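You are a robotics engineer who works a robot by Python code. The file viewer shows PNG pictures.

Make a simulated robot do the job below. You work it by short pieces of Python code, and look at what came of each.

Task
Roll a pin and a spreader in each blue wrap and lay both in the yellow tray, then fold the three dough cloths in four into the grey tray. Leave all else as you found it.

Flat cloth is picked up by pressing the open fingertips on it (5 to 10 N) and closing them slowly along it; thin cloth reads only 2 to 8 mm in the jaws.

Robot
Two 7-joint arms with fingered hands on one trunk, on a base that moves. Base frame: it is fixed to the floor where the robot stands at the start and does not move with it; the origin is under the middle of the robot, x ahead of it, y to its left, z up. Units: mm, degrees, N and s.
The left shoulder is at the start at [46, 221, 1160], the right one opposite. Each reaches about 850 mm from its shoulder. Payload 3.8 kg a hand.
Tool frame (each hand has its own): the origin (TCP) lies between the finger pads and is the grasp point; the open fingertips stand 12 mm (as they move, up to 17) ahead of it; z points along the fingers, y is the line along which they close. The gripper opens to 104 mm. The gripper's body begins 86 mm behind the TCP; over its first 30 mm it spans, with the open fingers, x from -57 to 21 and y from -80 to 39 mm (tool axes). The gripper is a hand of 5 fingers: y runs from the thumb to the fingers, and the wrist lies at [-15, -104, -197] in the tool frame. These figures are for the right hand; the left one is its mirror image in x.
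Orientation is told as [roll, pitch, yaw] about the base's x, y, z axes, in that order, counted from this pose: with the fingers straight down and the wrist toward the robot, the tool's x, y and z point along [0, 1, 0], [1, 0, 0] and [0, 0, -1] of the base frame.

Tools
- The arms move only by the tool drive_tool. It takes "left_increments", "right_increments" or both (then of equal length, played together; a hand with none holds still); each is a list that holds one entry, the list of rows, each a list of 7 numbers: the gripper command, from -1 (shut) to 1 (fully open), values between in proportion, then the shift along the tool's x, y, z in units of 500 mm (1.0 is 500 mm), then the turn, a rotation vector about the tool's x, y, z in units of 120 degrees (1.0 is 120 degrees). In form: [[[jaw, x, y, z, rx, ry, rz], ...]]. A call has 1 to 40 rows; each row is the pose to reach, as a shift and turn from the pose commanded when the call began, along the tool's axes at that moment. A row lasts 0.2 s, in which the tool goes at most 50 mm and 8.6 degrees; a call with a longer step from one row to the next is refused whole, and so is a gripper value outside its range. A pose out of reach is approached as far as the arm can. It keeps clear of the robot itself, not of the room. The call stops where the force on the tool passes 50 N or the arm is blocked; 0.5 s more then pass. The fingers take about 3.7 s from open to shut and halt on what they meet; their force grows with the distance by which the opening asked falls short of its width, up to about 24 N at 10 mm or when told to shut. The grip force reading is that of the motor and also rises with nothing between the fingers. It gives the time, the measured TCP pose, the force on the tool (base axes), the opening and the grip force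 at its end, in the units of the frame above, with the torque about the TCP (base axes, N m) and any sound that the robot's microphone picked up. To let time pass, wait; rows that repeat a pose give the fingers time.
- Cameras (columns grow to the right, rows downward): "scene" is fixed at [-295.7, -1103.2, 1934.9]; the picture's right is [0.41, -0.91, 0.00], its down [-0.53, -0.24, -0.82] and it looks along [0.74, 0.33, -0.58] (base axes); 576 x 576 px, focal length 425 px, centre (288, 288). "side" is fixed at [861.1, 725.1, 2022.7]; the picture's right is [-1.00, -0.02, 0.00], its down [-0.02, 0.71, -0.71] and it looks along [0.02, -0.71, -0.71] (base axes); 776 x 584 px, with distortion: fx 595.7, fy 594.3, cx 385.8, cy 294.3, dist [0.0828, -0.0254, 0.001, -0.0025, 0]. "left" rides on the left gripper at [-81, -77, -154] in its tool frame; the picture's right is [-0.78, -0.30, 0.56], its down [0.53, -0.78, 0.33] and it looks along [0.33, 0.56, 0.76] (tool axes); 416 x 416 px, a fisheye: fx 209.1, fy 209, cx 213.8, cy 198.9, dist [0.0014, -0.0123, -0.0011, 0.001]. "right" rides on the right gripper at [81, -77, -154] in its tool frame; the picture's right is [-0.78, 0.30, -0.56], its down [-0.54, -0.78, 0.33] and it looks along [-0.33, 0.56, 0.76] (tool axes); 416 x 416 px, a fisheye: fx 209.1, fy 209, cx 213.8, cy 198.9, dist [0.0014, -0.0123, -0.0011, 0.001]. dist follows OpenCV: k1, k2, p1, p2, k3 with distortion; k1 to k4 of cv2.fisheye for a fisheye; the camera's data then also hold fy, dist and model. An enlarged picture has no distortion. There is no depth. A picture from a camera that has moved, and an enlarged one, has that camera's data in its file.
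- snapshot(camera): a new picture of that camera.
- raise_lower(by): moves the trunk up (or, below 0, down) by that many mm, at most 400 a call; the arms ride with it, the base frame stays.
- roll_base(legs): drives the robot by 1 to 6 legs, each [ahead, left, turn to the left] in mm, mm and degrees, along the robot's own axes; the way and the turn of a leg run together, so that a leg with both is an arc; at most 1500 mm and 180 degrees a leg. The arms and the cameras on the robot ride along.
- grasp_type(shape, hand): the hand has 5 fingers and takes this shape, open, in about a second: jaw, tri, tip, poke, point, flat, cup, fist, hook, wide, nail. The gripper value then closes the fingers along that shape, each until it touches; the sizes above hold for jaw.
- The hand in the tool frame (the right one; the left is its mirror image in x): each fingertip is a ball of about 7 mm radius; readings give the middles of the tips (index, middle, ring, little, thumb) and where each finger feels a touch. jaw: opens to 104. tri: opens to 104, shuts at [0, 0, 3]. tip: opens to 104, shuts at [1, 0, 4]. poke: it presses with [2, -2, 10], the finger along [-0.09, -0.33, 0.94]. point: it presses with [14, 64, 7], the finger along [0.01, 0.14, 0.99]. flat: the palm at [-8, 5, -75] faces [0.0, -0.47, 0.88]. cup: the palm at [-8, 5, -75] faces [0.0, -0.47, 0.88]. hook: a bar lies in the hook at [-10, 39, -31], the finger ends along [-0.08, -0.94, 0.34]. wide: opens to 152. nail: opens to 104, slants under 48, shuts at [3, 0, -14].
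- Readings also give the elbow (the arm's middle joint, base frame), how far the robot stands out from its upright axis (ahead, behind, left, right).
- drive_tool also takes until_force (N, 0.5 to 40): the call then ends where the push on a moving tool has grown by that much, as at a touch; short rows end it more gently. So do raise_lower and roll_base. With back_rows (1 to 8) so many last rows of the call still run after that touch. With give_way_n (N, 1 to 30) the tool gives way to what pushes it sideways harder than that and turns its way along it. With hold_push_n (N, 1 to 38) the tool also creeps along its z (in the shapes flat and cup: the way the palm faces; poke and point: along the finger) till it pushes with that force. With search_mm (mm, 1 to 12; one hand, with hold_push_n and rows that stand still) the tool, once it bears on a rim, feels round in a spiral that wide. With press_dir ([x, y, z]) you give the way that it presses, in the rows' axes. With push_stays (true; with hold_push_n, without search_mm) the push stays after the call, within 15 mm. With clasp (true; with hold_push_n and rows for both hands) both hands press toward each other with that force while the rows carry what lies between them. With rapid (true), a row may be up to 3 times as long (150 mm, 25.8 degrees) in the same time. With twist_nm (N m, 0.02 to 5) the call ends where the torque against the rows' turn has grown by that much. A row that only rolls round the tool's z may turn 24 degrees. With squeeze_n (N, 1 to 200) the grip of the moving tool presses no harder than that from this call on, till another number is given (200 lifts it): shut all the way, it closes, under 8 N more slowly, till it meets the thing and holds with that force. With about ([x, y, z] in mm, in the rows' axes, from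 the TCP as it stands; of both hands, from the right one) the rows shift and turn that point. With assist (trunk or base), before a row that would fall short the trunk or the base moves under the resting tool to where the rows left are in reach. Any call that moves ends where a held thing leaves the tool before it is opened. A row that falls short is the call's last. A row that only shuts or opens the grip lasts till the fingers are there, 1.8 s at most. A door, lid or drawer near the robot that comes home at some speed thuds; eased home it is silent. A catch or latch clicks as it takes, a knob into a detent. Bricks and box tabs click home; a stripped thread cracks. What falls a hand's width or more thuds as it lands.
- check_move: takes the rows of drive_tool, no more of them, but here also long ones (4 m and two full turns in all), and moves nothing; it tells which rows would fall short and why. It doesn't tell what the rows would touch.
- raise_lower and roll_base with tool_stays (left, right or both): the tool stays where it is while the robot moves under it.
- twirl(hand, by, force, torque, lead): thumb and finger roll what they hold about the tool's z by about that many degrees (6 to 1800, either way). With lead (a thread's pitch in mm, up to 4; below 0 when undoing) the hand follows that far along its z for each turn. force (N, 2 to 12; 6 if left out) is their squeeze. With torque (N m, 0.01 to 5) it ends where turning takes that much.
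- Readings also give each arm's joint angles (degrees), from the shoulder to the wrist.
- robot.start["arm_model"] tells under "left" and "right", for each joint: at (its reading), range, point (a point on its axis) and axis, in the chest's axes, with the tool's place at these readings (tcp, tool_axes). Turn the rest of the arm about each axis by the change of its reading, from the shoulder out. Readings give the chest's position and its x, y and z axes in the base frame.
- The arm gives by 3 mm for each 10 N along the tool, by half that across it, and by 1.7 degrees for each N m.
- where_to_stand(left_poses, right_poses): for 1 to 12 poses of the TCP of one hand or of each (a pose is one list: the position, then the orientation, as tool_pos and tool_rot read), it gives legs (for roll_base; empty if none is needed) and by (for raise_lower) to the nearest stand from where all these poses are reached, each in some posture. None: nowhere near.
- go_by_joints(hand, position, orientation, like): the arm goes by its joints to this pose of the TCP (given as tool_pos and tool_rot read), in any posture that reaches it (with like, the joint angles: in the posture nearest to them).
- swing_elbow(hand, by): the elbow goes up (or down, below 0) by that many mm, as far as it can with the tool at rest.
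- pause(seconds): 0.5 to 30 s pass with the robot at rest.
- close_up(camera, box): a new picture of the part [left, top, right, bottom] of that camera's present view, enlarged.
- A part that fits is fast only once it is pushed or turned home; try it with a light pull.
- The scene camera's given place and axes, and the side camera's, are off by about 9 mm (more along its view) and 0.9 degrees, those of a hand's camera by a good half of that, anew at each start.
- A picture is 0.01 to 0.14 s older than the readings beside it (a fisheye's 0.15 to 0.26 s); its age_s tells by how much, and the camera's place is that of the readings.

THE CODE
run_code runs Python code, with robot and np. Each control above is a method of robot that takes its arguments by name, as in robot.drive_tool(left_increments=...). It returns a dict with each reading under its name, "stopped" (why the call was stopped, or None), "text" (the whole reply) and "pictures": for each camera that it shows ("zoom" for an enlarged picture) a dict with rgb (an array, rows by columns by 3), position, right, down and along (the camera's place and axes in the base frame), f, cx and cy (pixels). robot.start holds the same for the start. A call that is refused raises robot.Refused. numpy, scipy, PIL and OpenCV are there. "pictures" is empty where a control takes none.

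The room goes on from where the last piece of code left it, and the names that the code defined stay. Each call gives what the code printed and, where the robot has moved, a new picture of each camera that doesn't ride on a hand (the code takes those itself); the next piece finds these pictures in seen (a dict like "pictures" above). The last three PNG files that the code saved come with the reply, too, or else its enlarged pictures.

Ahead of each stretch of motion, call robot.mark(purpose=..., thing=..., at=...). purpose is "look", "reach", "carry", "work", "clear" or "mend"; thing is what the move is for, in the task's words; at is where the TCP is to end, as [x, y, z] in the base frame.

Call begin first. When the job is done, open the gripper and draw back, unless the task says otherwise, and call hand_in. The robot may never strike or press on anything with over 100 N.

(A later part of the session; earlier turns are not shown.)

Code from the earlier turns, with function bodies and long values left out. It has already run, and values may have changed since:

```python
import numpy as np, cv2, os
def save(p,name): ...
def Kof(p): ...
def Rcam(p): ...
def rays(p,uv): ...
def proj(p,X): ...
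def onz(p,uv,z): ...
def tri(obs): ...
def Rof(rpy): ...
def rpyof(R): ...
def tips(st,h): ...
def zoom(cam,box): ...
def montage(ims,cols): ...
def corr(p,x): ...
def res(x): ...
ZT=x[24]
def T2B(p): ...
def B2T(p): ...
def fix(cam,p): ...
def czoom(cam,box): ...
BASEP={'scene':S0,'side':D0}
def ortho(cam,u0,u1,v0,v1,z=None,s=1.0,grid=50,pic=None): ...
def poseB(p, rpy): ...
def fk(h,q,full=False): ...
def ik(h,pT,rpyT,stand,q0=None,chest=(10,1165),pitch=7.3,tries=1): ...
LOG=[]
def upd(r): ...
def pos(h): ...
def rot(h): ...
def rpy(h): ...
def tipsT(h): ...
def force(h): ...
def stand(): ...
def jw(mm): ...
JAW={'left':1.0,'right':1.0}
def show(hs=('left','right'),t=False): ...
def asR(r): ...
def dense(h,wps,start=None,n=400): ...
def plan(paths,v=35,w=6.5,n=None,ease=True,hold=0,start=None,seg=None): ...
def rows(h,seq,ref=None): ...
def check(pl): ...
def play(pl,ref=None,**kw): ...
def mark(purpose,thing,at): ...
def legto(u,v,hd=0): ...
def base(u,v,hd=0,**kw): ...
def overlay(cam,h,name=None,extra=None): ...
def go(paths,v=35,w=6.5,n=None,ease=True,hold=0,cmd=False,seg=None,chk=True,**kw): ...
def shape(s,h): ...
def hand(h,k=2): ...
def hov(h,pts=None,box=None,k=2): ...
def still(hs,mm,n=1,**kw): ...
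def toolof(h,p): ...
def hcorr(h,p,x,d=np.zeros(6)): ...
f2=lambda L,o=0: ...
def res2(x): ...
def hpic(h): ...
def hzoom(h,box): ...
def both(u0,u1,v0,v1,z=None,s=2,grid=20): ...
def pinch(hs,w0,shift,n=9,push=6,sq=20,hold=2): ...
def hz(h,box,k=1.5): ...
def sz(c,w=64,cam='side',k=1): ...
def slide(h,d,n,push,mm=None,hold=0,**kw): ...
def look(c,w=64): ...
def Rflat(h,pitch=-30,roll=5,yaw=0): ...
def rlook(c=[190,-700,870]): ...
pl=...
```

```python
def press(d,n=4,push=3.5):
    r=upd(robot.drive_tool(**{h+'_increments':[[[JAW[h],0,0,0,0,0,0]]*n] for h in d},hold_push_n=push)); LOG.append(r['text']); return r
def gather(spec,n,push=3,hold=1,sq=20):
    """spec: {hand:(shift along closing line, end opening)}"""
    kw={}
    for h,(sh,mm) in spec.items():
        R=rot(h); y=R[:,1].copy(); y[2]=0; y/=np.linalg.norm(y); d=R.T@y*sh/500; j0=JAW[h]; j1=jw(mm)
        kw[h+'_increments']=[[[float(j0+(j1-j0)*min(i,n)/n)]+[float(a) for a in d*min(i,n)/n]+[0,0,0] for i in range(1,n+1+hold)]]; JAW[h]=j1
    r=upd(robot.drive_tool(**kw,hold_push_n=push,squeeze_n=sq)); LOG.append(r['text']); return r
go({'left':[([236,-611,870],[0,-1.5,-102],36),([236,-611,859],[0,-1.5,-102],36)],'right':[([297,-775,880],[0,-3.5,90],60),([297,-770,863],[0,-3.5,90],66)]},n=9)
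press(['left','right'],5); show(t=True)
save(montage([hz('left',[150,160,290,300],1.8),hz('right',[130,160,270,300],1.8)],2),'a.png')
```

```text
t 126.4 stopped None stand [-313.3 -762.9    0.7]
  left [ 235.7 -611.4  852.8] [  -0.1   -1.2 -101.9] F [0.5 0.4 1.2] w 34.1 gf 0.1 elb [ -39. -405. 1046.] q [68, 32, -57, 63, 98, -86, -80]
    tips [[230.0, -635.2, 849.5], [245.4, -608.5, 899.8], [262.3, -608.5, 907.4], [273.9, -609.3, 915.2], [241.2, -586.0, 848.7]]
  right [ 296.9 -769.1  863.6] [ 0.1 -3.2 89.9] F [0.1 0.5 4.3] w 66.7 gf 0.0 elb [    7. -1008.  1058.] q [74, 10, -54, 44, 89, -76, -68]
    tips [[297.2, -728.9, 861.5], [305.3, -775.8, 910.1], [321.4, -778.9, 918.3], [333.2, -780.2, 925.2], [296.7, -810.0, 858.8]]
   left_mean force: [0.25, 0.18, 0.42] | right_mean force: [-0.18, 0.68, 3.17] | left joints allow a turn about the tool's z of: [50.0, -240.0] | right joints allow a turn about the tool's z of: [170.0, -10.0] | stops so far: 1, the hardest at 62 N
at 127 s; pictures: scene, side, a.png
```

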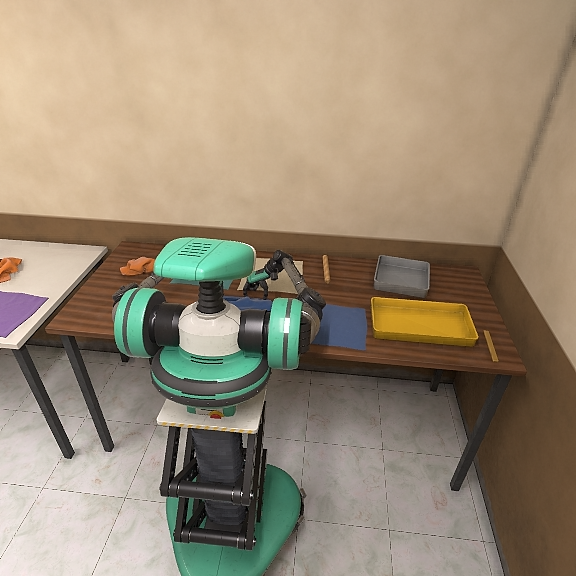

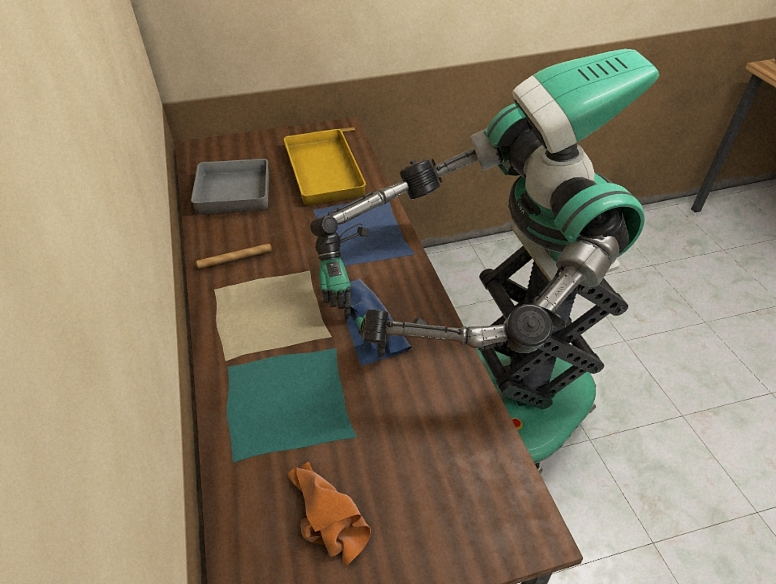

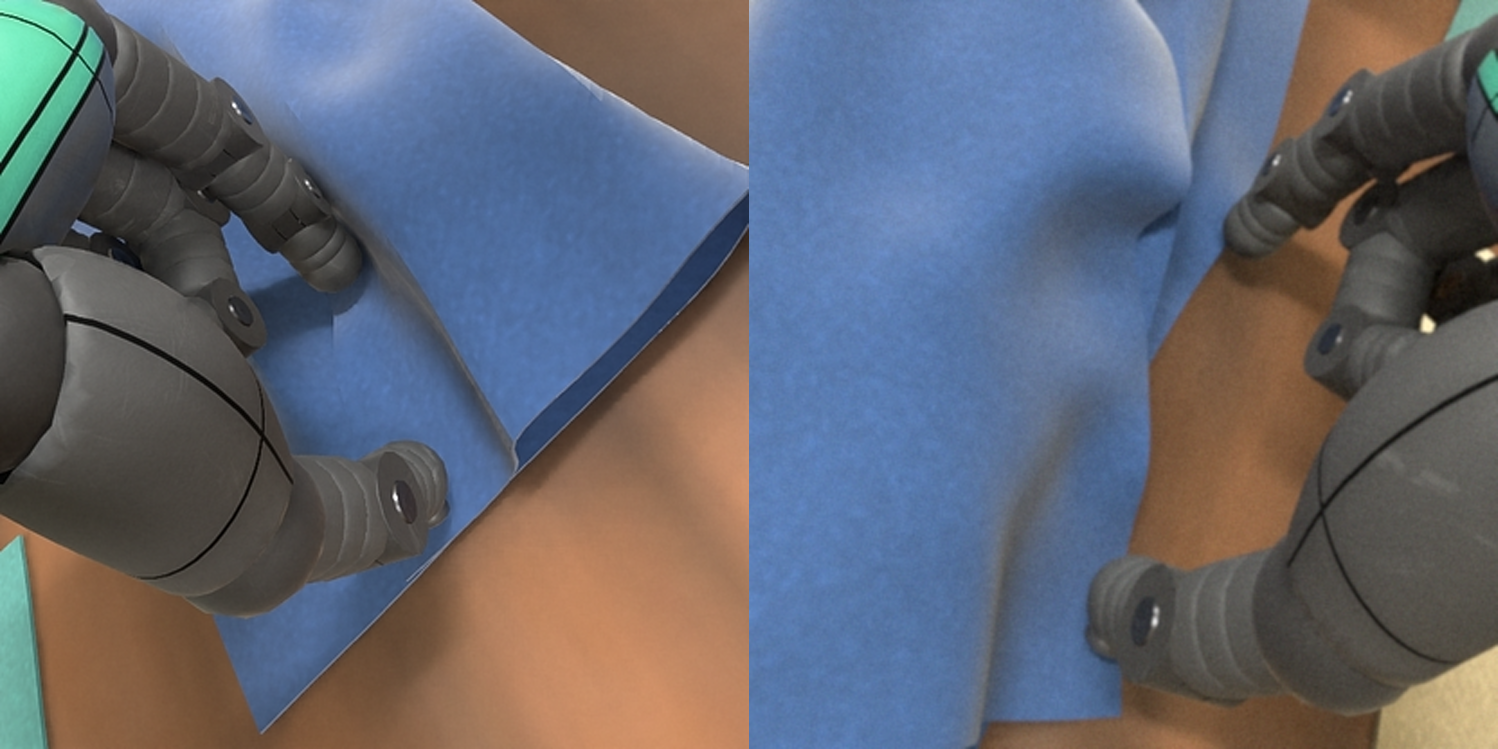

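```python
press(['left'],3); show(['left'],t=True)
gather({'left':(12,8),'right':(20,66)},7,push=3.5,hold=0); show(t=True)
a=[hz('left',[150,160,290,300],1.8),hz('right',[130,160,270,300],1.8)]
gather({'left':(2,0),'right':(-25,0)},12,push=3,hold=2); show(t=True)
save(montage(a+[hz('left',[150,160,290,300],1.8),hz('right',[130,160,270,300],1.8)],2),'a.png')
```

```text
t 127.8 stopped None stand [-313.3 -762.9    0.7]
  left [ 235.5 -611.5  852.3] [  -0.1   -1.1 -101.9] F [0.3 0.  3.9] w 35.2 gf 0.0 elb [ -40. -404. 1046.] q [68, 32, -57, 63, 98, -86, -80]
    tips [[229.7, -635.3, 849.0], [245.1, -608.6, 899.3], [262.1, -608.6, 906.9], [273.7, -609.5, 914.8], [241.0, -586.0, 848.2]]
   left_mean force: [0.37, 0.14, 2.6] | right_mean force: [-0.1, 0.49, 4.17] | left joints allow a turn about the tool's z of: [50.0, -260.0] | stops so far: 1, the hardest at 62 N
t 129.8 stopped None stand [-313.3 -762.9    0.7]
  left [ 233.3 -623.9  850. ] [   0.2   -1.6 -102.3] F [1.9 0.6 5. ] w 11.0 gf 12.6 elb [ -39. -408. 1043.] q [68, 31, -57, 64, 98, -85, -79]
    tips [[228.1, -628.9, 848.5], [241.8, -621.2, 909.0], [258.6, -622.0, 914.4], [271.3, -625.1, 919.8], [233.5, -617.1, 848.7]]
  right [ 296.3 -750.1  864. ] [ 0.1 -3.2 89.9] F [ 0.3 -0.6  3.1] w 49.5 gf 0.7 elb [   9. -994. 1061.] q [74, 8, -55, 42, 88, -75, -67]
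    tips [[296.3, -719.0, 860.9], [306.0, -757.5, 914.6], [321.0, -758.9, 923.0], [331.9, -761.7, 927.7], [296.3, -783.7, 858.8]]
   left joints allow a turn about the tool's z of: [50.0, -240.0] | right joints allow a turn about the tool's z of: [160.0, -10.0] | stops so far: 1, the hardest at 62 N
t 133.6 stopped stopped in row 14 (left hand): the force on the tool passed its limit at 69 N (the readings are from after the stop); the commanded pose is now the measured one stand [-313.3 -762.9    0.7]
  left [ 233.  -623.8  852. ] [   0.1   -1.4 -102.4] F [16.6 18.   7.2] w 1.5 gf 20.0 elb [ -39. -408. 1044.] q [68, 31, -57, 64, 98, -85, -78]
    tips [[229.9, -627.5, 849.0], [241.5, -621.3, 911.0], [258.4, -622.2, 916.4], [271.0, -625.4, 921.7], [233.4, -615.3, 848.8]]
  right [ 296.6 -773.7  862.9] [ 0.1 -3.4 89.9] F [-0.1  0.6  2.1] w 0.0 gf 14.2 elb [    6. -1011.  1056.] q [73, 11, -54, 45, 88, -76, -68]
    tips [[296.3, -767.3, 858.6], [305.6, -780.1, 910.8], [321.8, -785.0, 917.4], [333.0, -785.4, 924.2], [296.4, -777.9, 858.9]]
   left_mean force: [-0.41, 5.51, 2.73] | right_mean force: [-0.3, 0.23, 3.45] | left joints allow a turn about the tool's z of: [50.0, -240.0] | right joints allow a turn about the tool's z of: [170.0, -10.0] | stops so far: 2, the hardest at 69 N | stopped in row 14 (left hand): the force on the tool passed its limit at 69 N (the readings are from after the stop); the commanded pose is now the measured one
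at 134 s; hardest force stop 69 N; pictures: scene, side, a.png
```

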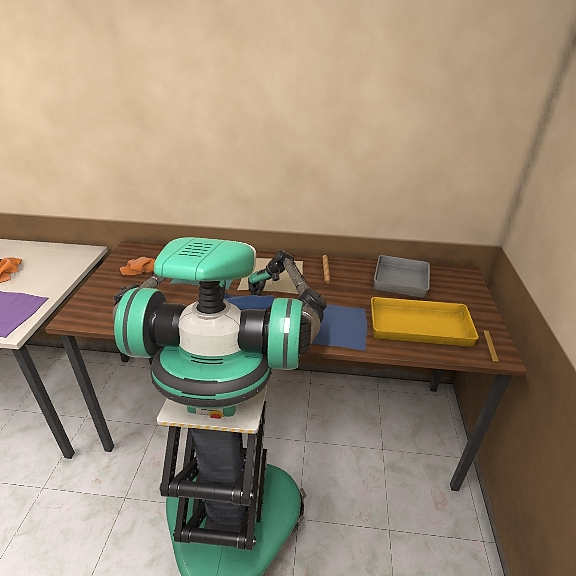

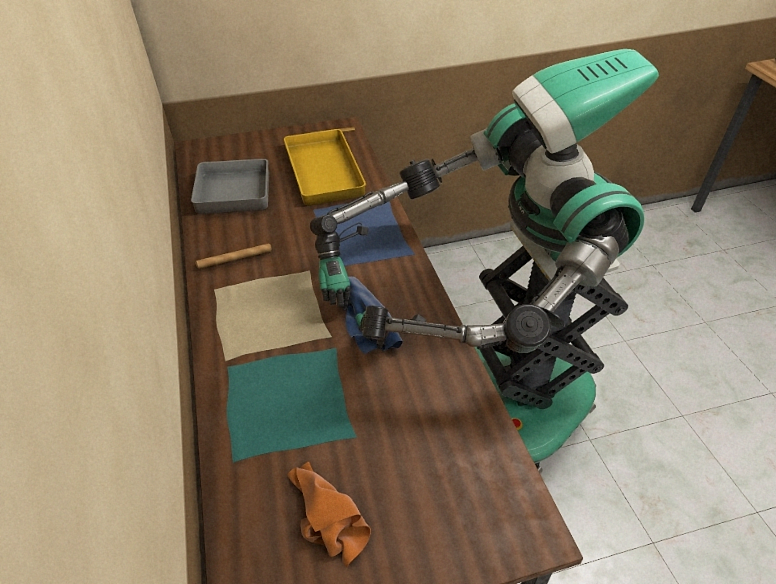

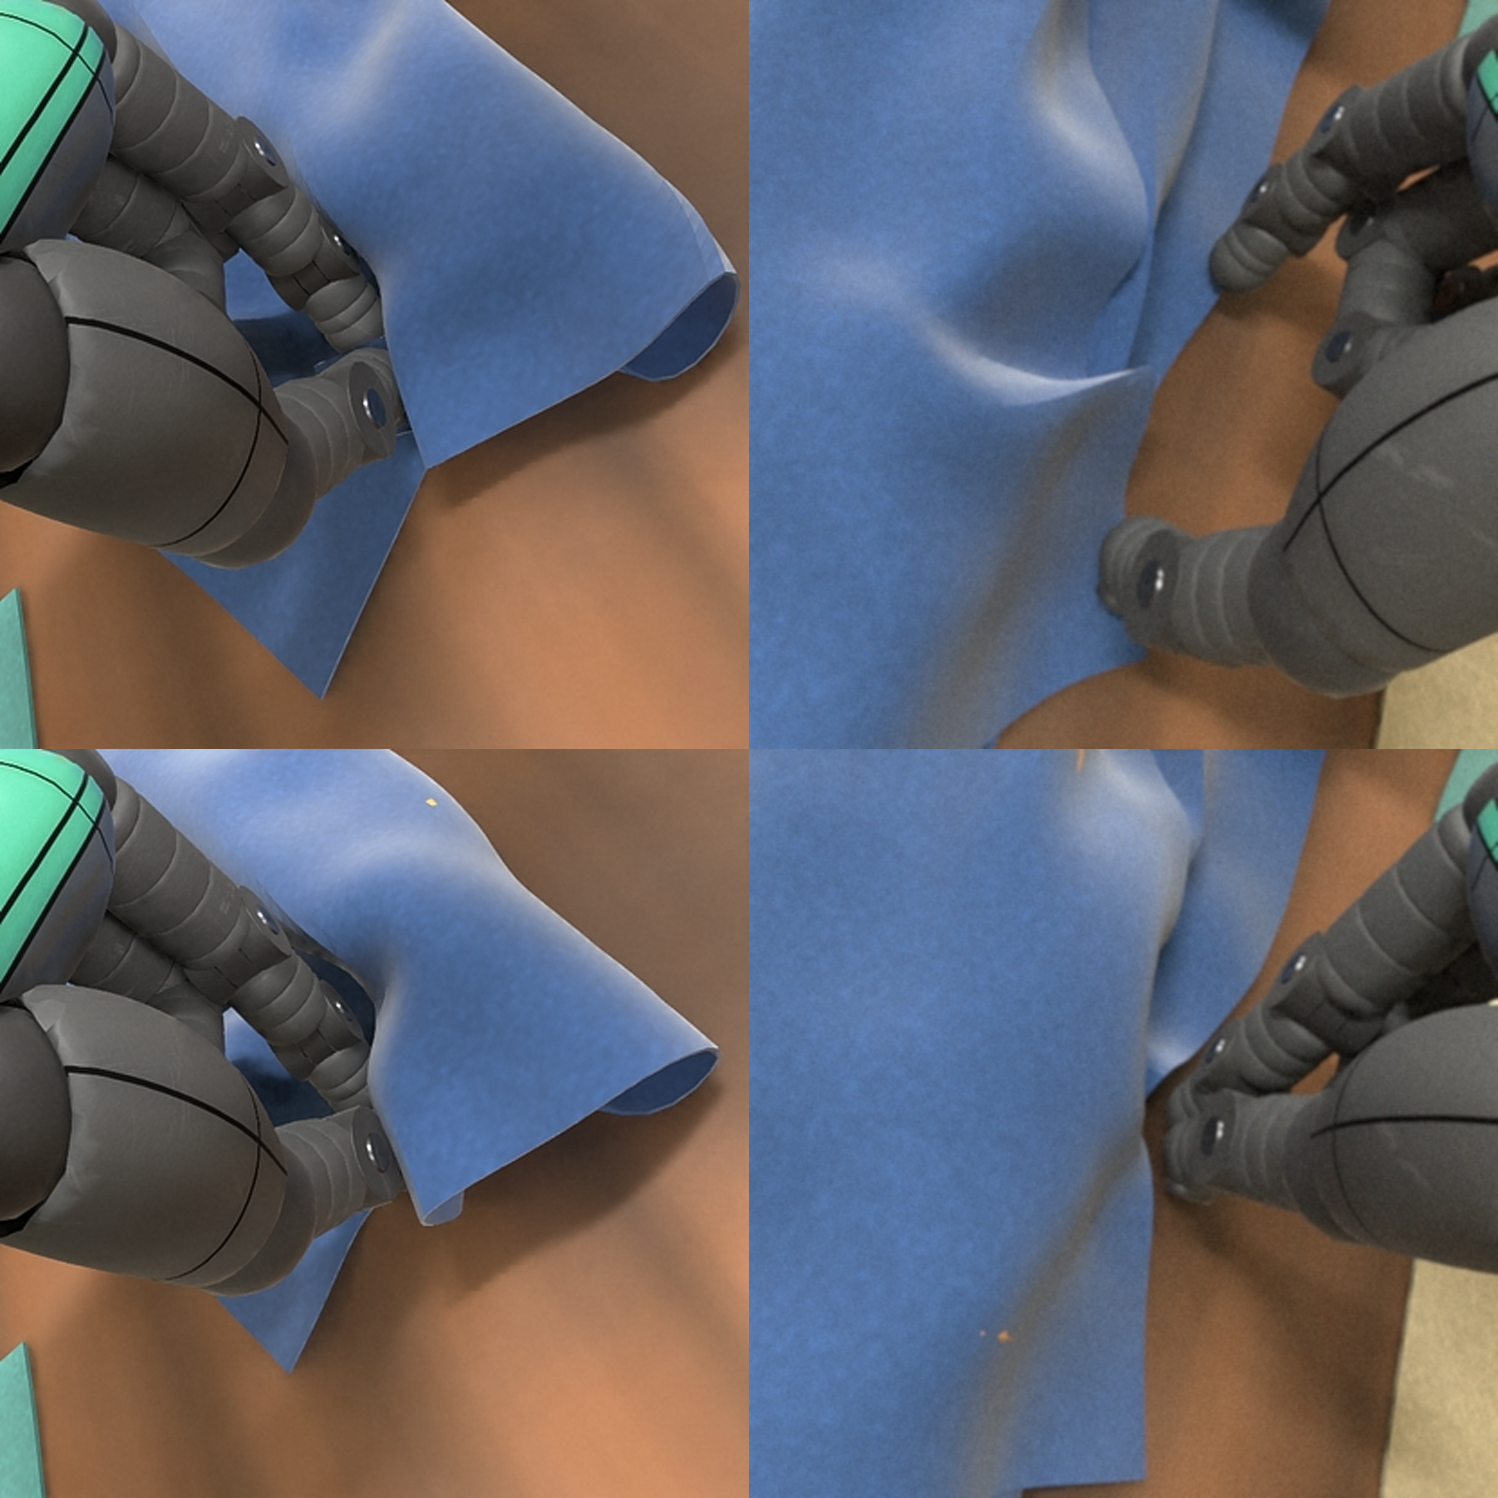

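```python
JAW['left']=-1.0; JAW['right']=-1.0
still(['left','right'],22,2,squeeze_n=5); show(t=True)
go({'left':[(pos('left')+[0,3,12],None,26),(pos('left')+[0,25,45],None,30)],'right':[(pos('right')+[2,0,10],None,26),(pos('right')+[5,-25,40],None,30)]},v=10,hold=1); show()
save(montage([hz('left',[130,100,330,300],1.8),hz('right',[100,100,300,300],1.8)]+both(120,360,-900,-520,z=ZT+8),2),'a.png')
save(sz([230,-720,860],56),'b.png')
```

```text
t 137.0 stopped None stand [-313.3 -762.9    0.7]
  left [ 233.  -624.4  852.2] [   0.    -1.5 -102.3] F [ 0.4 -0.2  0.3] w 25.1 gf 5.3 elb [ -39. -408. 1043.] q [68, 31, -57, 65, 98, -85, -78]
    tips [[227.7, -640.3, 850.2], [242.4, -622.2, 901.6], [259.8, -621.5, 911.3], [270.4, -622.4, 915.9], [235.0, -612.5, 851.1]]
  right [ 297.3 -774.6  863.2] [ 0.1 -3.4 89.9] F [ 0.6 -0.4  1.3] w 19.1 gf 0.1 elb [    6. -1011.  1056.] q [73, 11, -54, 45, 88, -76, -68]
    tips [[296.6, -755.3, 858.9], [306.5, -781.5, 910.2], [322.8, -784.5, 917.8], [333.7, -786.3, 924.5], [298.1, -793.4, 858.9]]
   left_mean force: [0.32, -0.06, 0.99] | right_mean force: [0.41, 0.01, 0.76] | right_touch: [-, -, -, -, [2.5, -22.7, 13.0]] | left joints allow a turn about the tool's z of: [50.0, -240.0] | right joints allow a turn about the tool's z of: [170.0, -10.0] | stops so far: 2, the hardest at 69 N
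t 139.2 stopped None stand [-313.3 -762.9    0.7]
  left [ 233.5 -599.1  897. ] [   0.1   -1.5 -102.3] F [ 0.5 -0.1  0.3] w 29.0 gf 0.1 elb [ -40. -393. 1059.] q [70, 34, -54, 67, 100, -90, -77]
  right [ 302.5 -799.6  902.5] [ 0.1 -3.4 89.9] F [0.2 0.  0.1] w 25.3 gf 0.1 elb [    9. -1027.  1070.] q [76, 14, -52, 47, 89, -81, -67]
   left joints allow a turn about the tool's z of: [90.0, -240.0] | right joints allow a turn about the tool's z of: [180.0, -10.0] | stops so far: 2, the hardest at 69 N
at 139 s; pictures: scene, side, a.png, b.png
```

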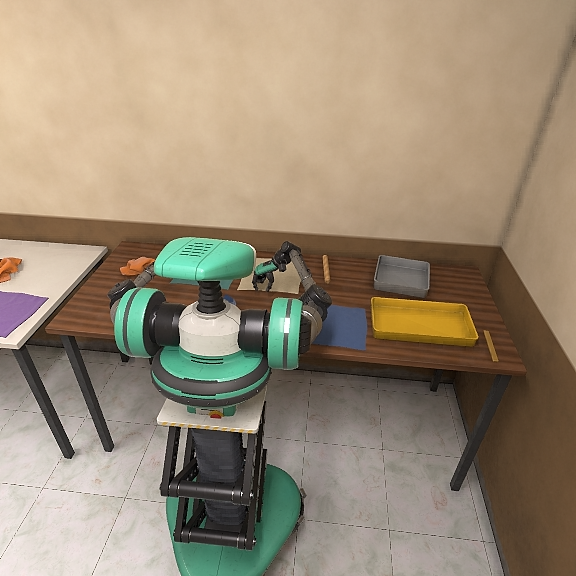

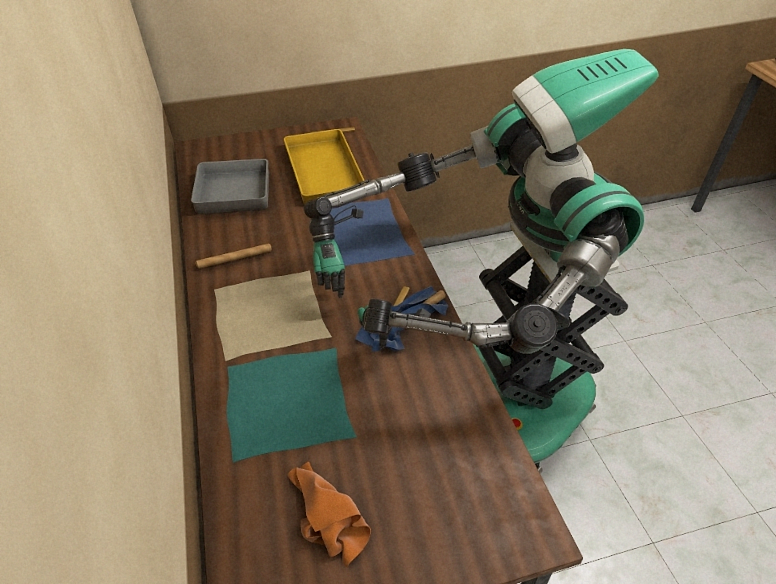

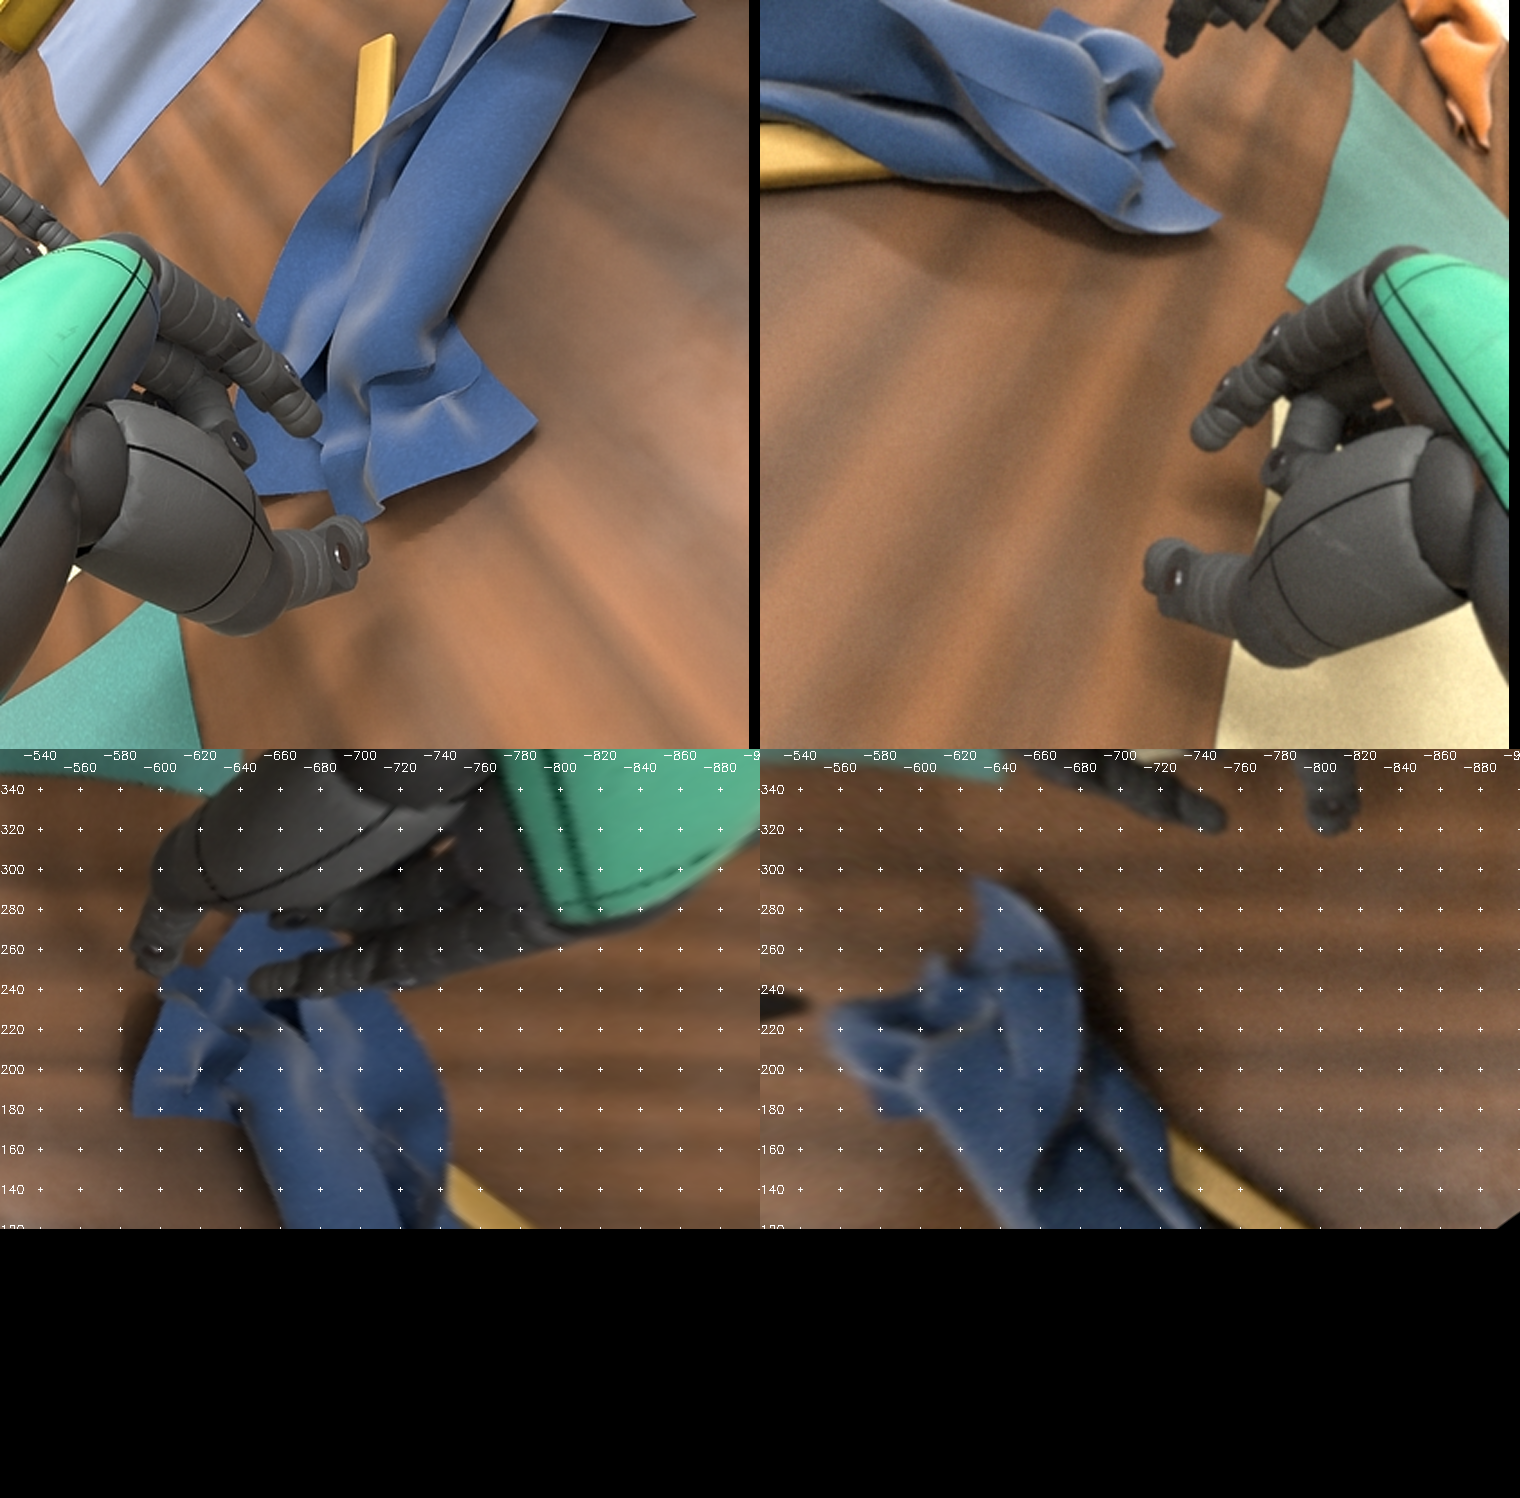

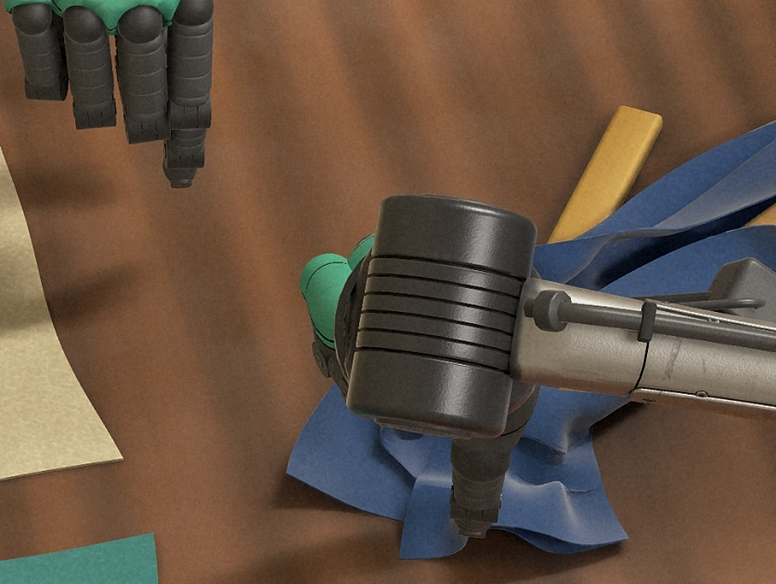

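```python
save(montage([ortho(h,-60,320,-900,-540,z=ZT+8,s=2,grid=20,pic=hpic(h)) for h in('left','right')]+[ortho('side',-60,320,-900,-540,z=ZT+8,s=2,grid=20),sz([90,-730,860],48)],2),'a.png')
save(montage([hand('left',2)[1],hand('right',2)[1]],2),'b.png')
```

```text
at 139 s; pictures: a.png, b.png
```

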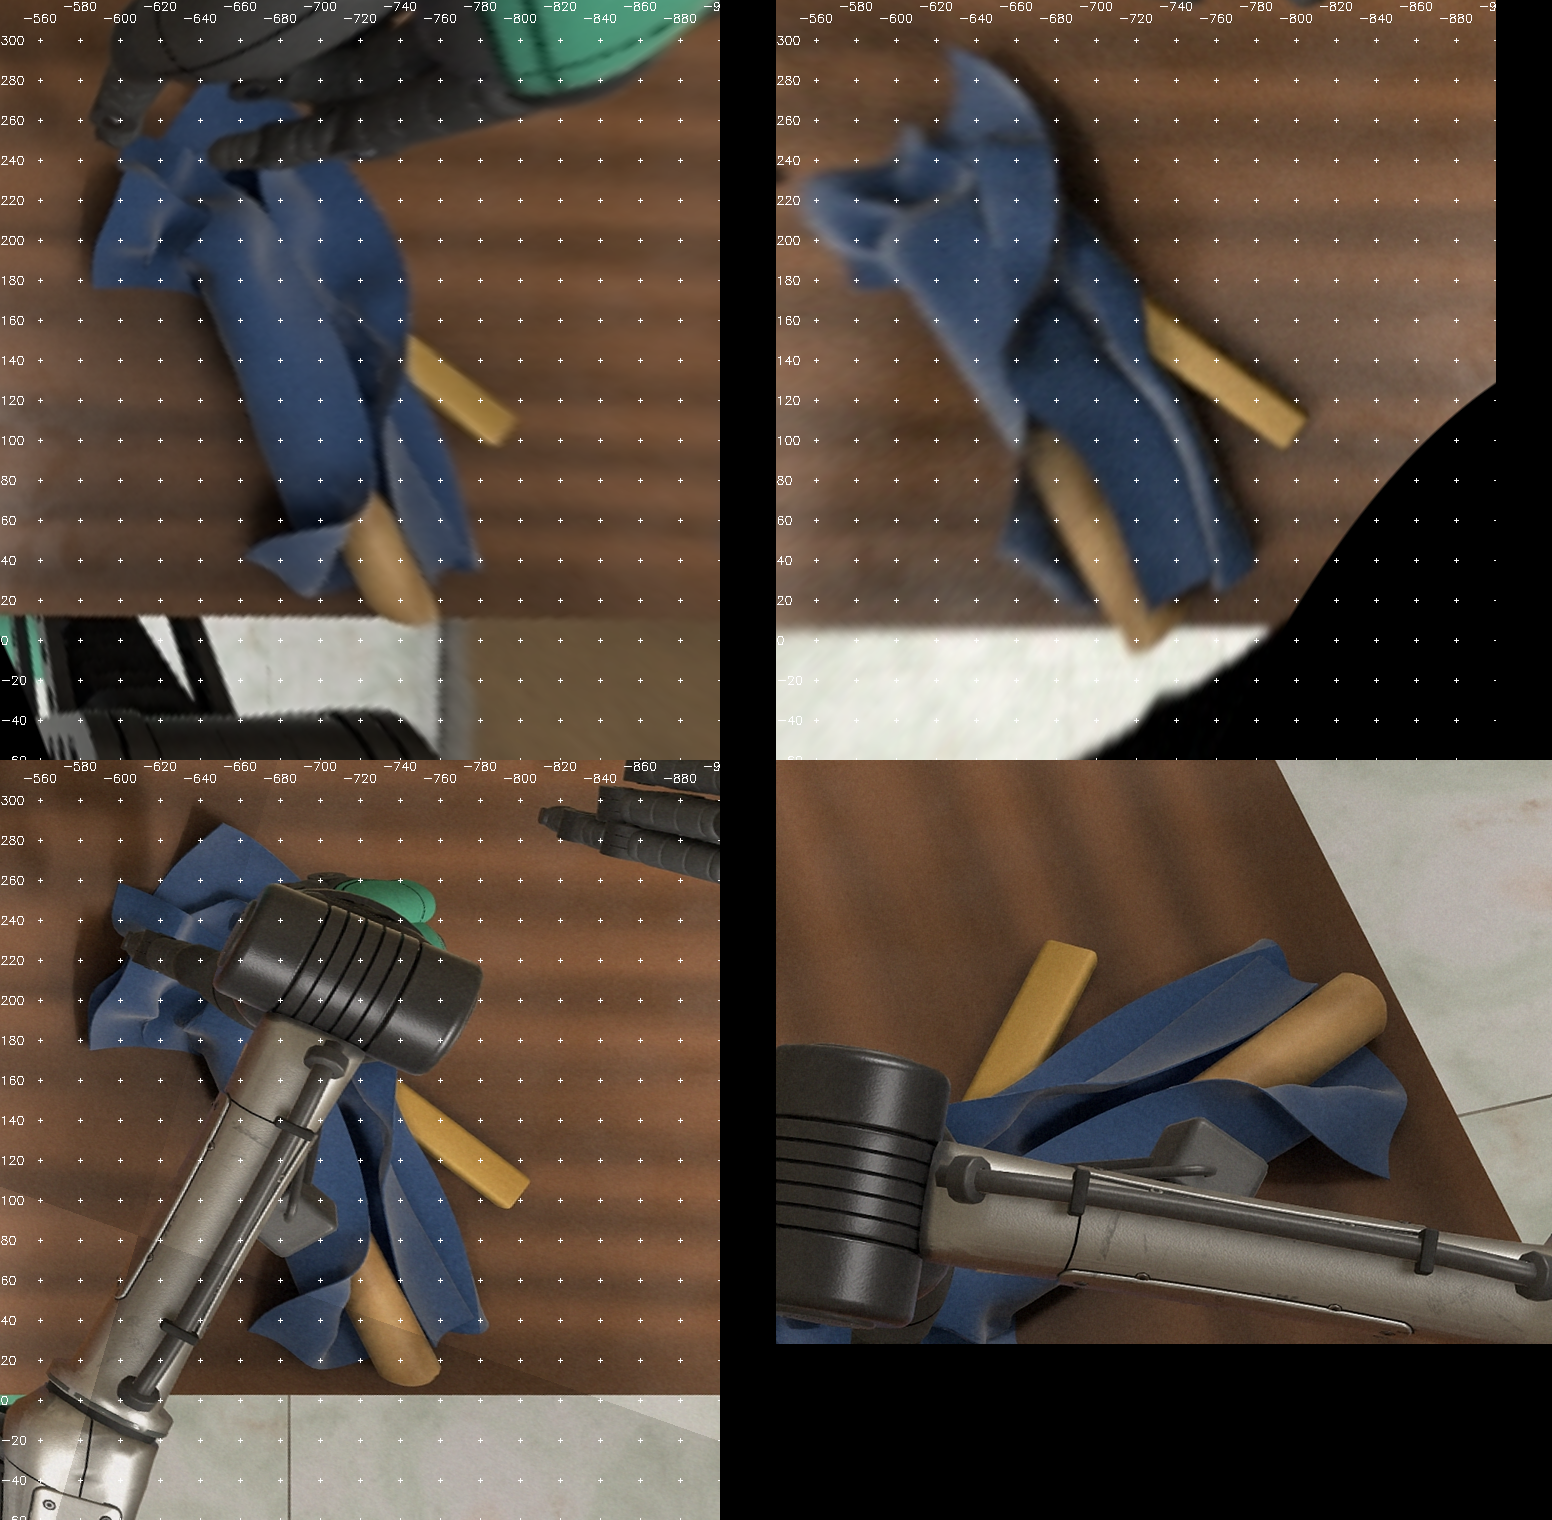

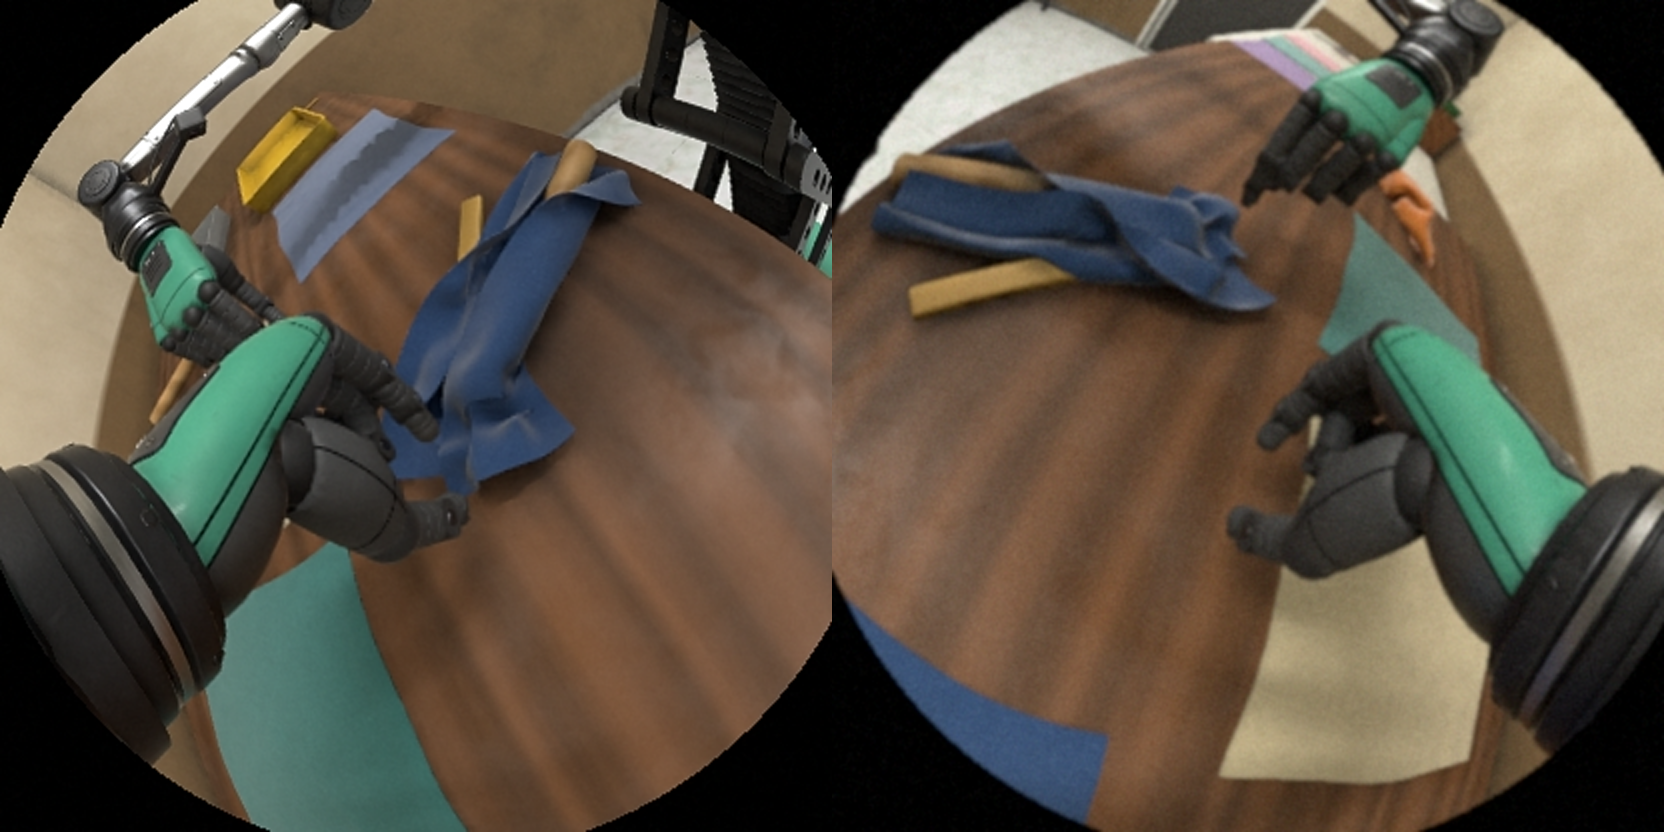

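```python
save(montage([hz('left',[185,160,295,270],2.0),hz('left',[220,55,330,165],2.0),hz('right',[120,70,230,180],2.0),hz('right',[15,55,125,165],2.0)],2),'a.png')
save(montage([sz([225,-620,860],24),sz([40,-720,860],24)],2),'b.png')
```

```text
at 139 s; pictures: a.png, b.png
```

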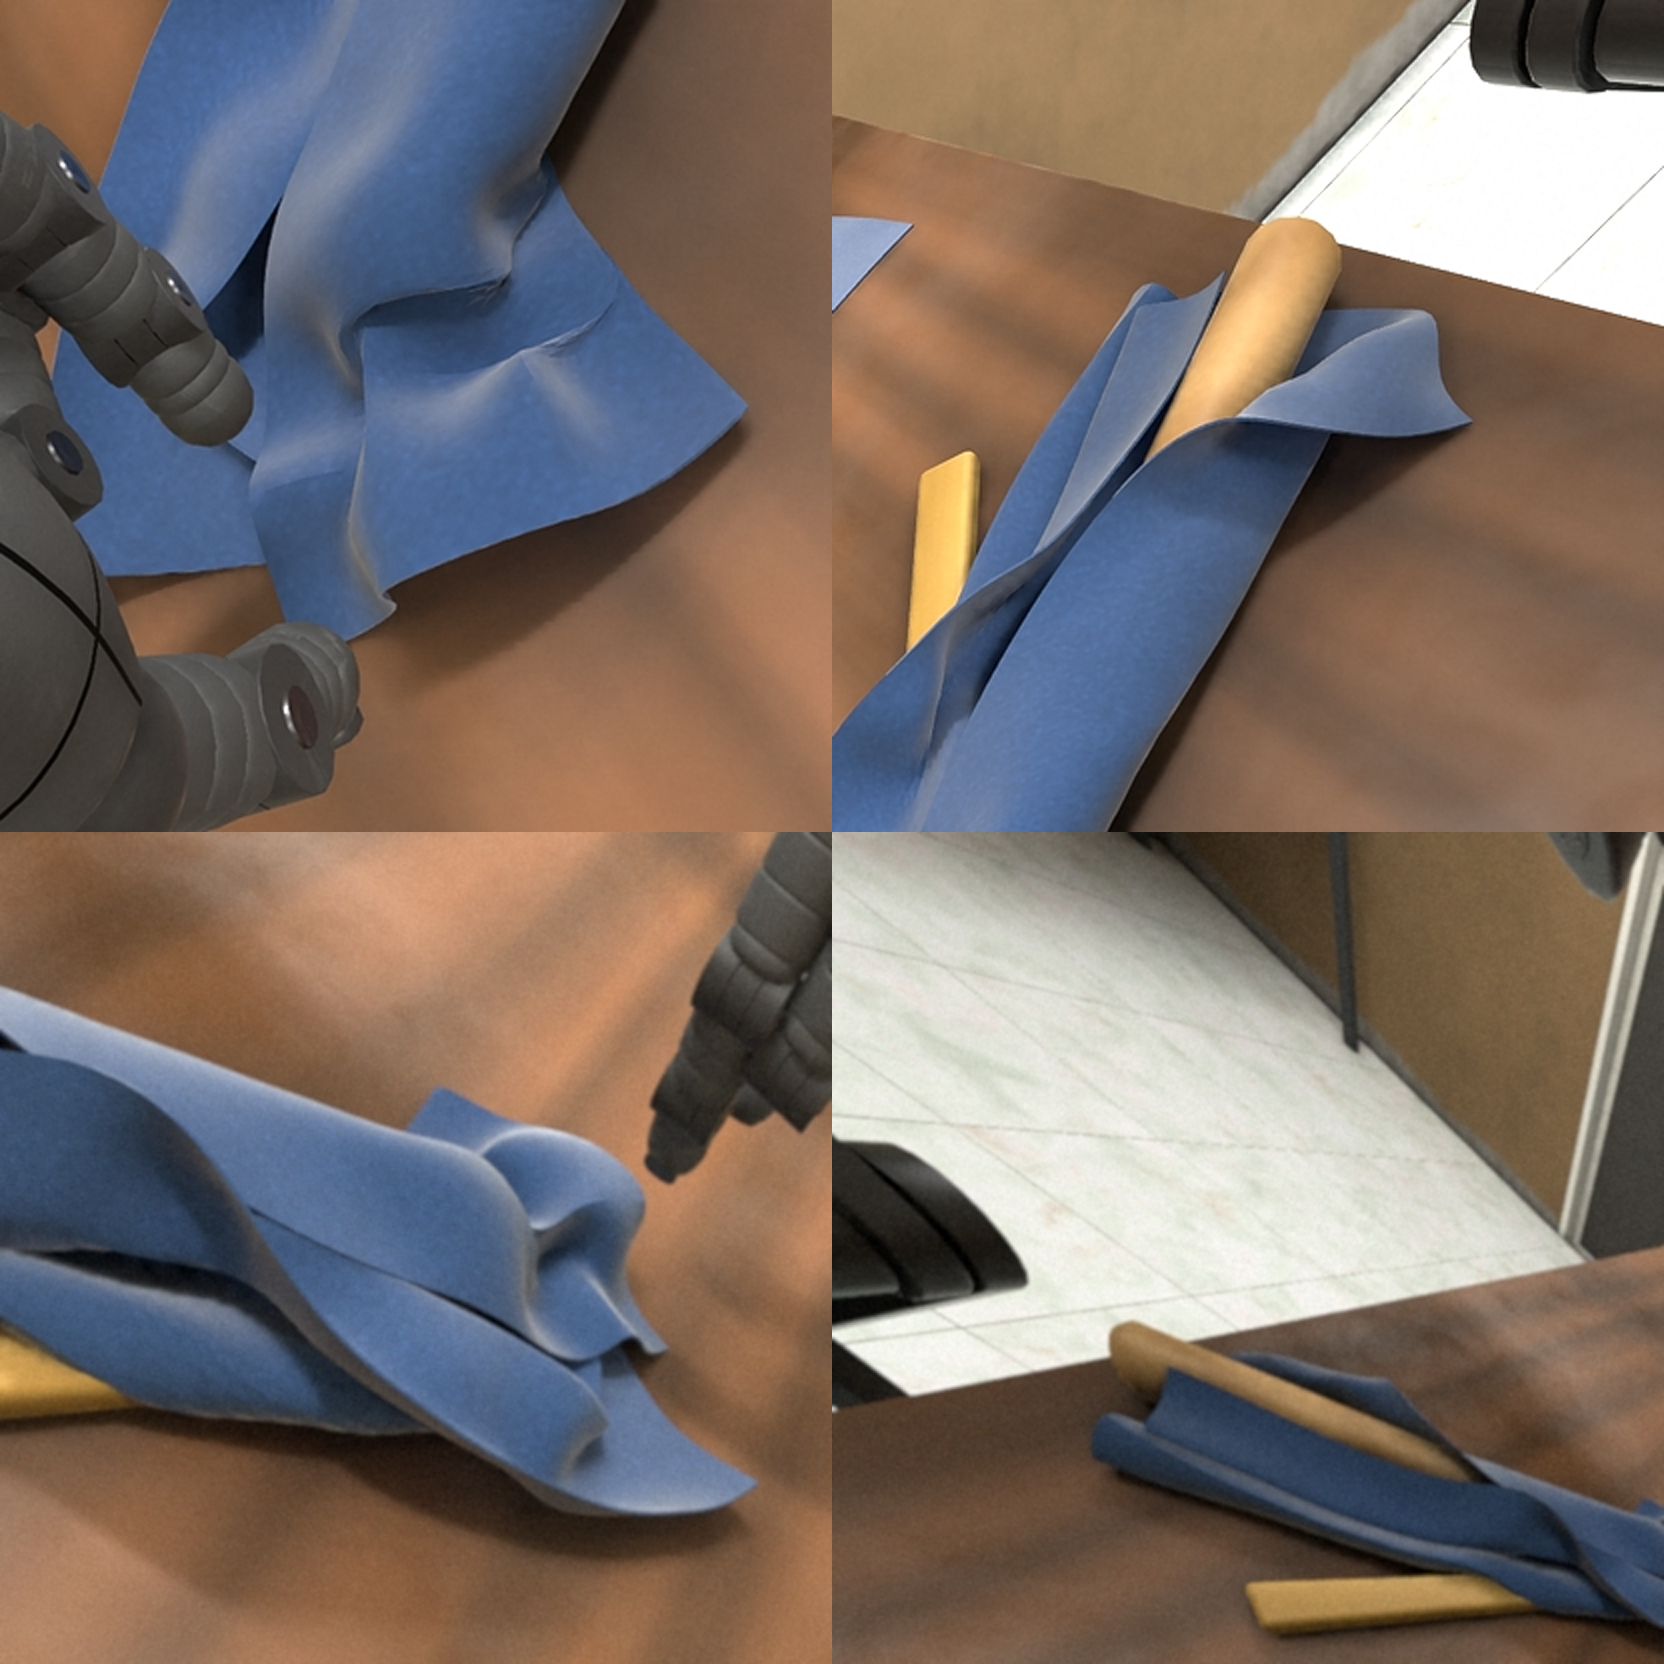

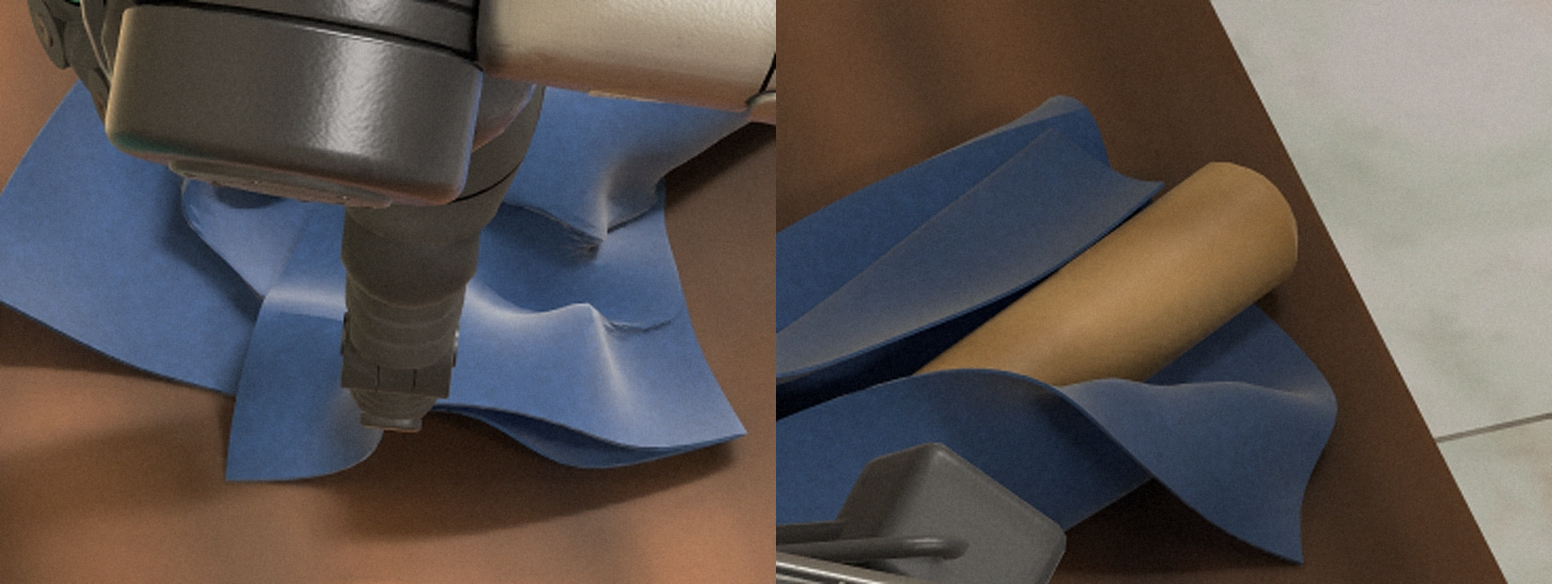

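```python
zl1=hzoom('left',[185,160,295,270]); zl2=hzoom('left',[220,55,330,165]); zr1=hzoom('right',[120,70,230,180]); zr2=hzoom('right',[15,55,125,165])
def szp(c,w=64,cam='side'):
    P=fix(cam,BASEP[cam]); q=proj(P,T2B(c))[0]; W,H=P['rgb'].shape[1],P['rgb'].shape[0]; hh=w*H/W
    l=min(max(q[0]-w,0),W-2*w); t=min(max(q[1]-hh,0),H-2*hh); return czoom(cam,[l,t,l+2*w,t+2*hh])
s1=szp([225,-620,860],24); s2_=szp([40,-720,860],24); s3=szp([230,-720,860],56)
def T3(*obs):
    X,e=tri([(p,(np.array(uv,float)+.5)/k-.5) for p,uv,k in obs]); X=B2T(X); X[2]-=ZT; return X.round(0),e
print('C1',T3((zr1,(756,1483-832),2),(s3,(287,470),1)))
print('C2',T3((zr1,(665,1352-832),2),(s1,(227,480),1)))
print('C2 side',T3((zl1,(393,603),2),(s1,(378,440),1)))
print('fold corner',T3((zl1,(747,408),2),(s1,(745,434),1)),T3((zl1,(747,408),2),(zr1,(440,1088-832),2)))
print('peak',T3((zl1,(527,352),2),(s1,(590,305),1)))
print('C3',T3((zl2,(1472-832,423),2),(s2_,(1300-776,562),1)))
print('C4',T3((zl2,(1224-832,272),2),(s2_,(1165-776,183),1)),T3((zr2,(1170-832,1368-832),2),(s2_,(1165-776,183),1)))
print('pin end top',T3((zl2,(1300-832,222),2),(s2_,(1258-776,178),1)))
```

```text
C1 (array([ 292., -643.,   20.]), [1.7, 1.7])
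C2 (array([ 259., -602.,    4.]), [1.5, 1.5])
C2 side (array([ 234., -596.,   13.]), [0.0, 0.0])
fold corner (array([ 176., -585.,    9.]), [0.7, 0.7]) (array([ 177., -584.,   10.]), [0.4, 0.4])
peak (array([ 194., -610.,   18.]), [0.1, 0.1])
C3 (array([  29., -676.,  -10.]), [2.2, 2.2])
C4 (array([  25., -760.,    5.]), [0.7, 0.7]) (array([  33., -741.,   26.]), [0.1, 0.1])
pin end top (array([   8., -752.,    7.]), [3.0, 3.0])
at 139 s; pictures: 435_zoom.png, 436_zoom.png, 437_zoom.png
```

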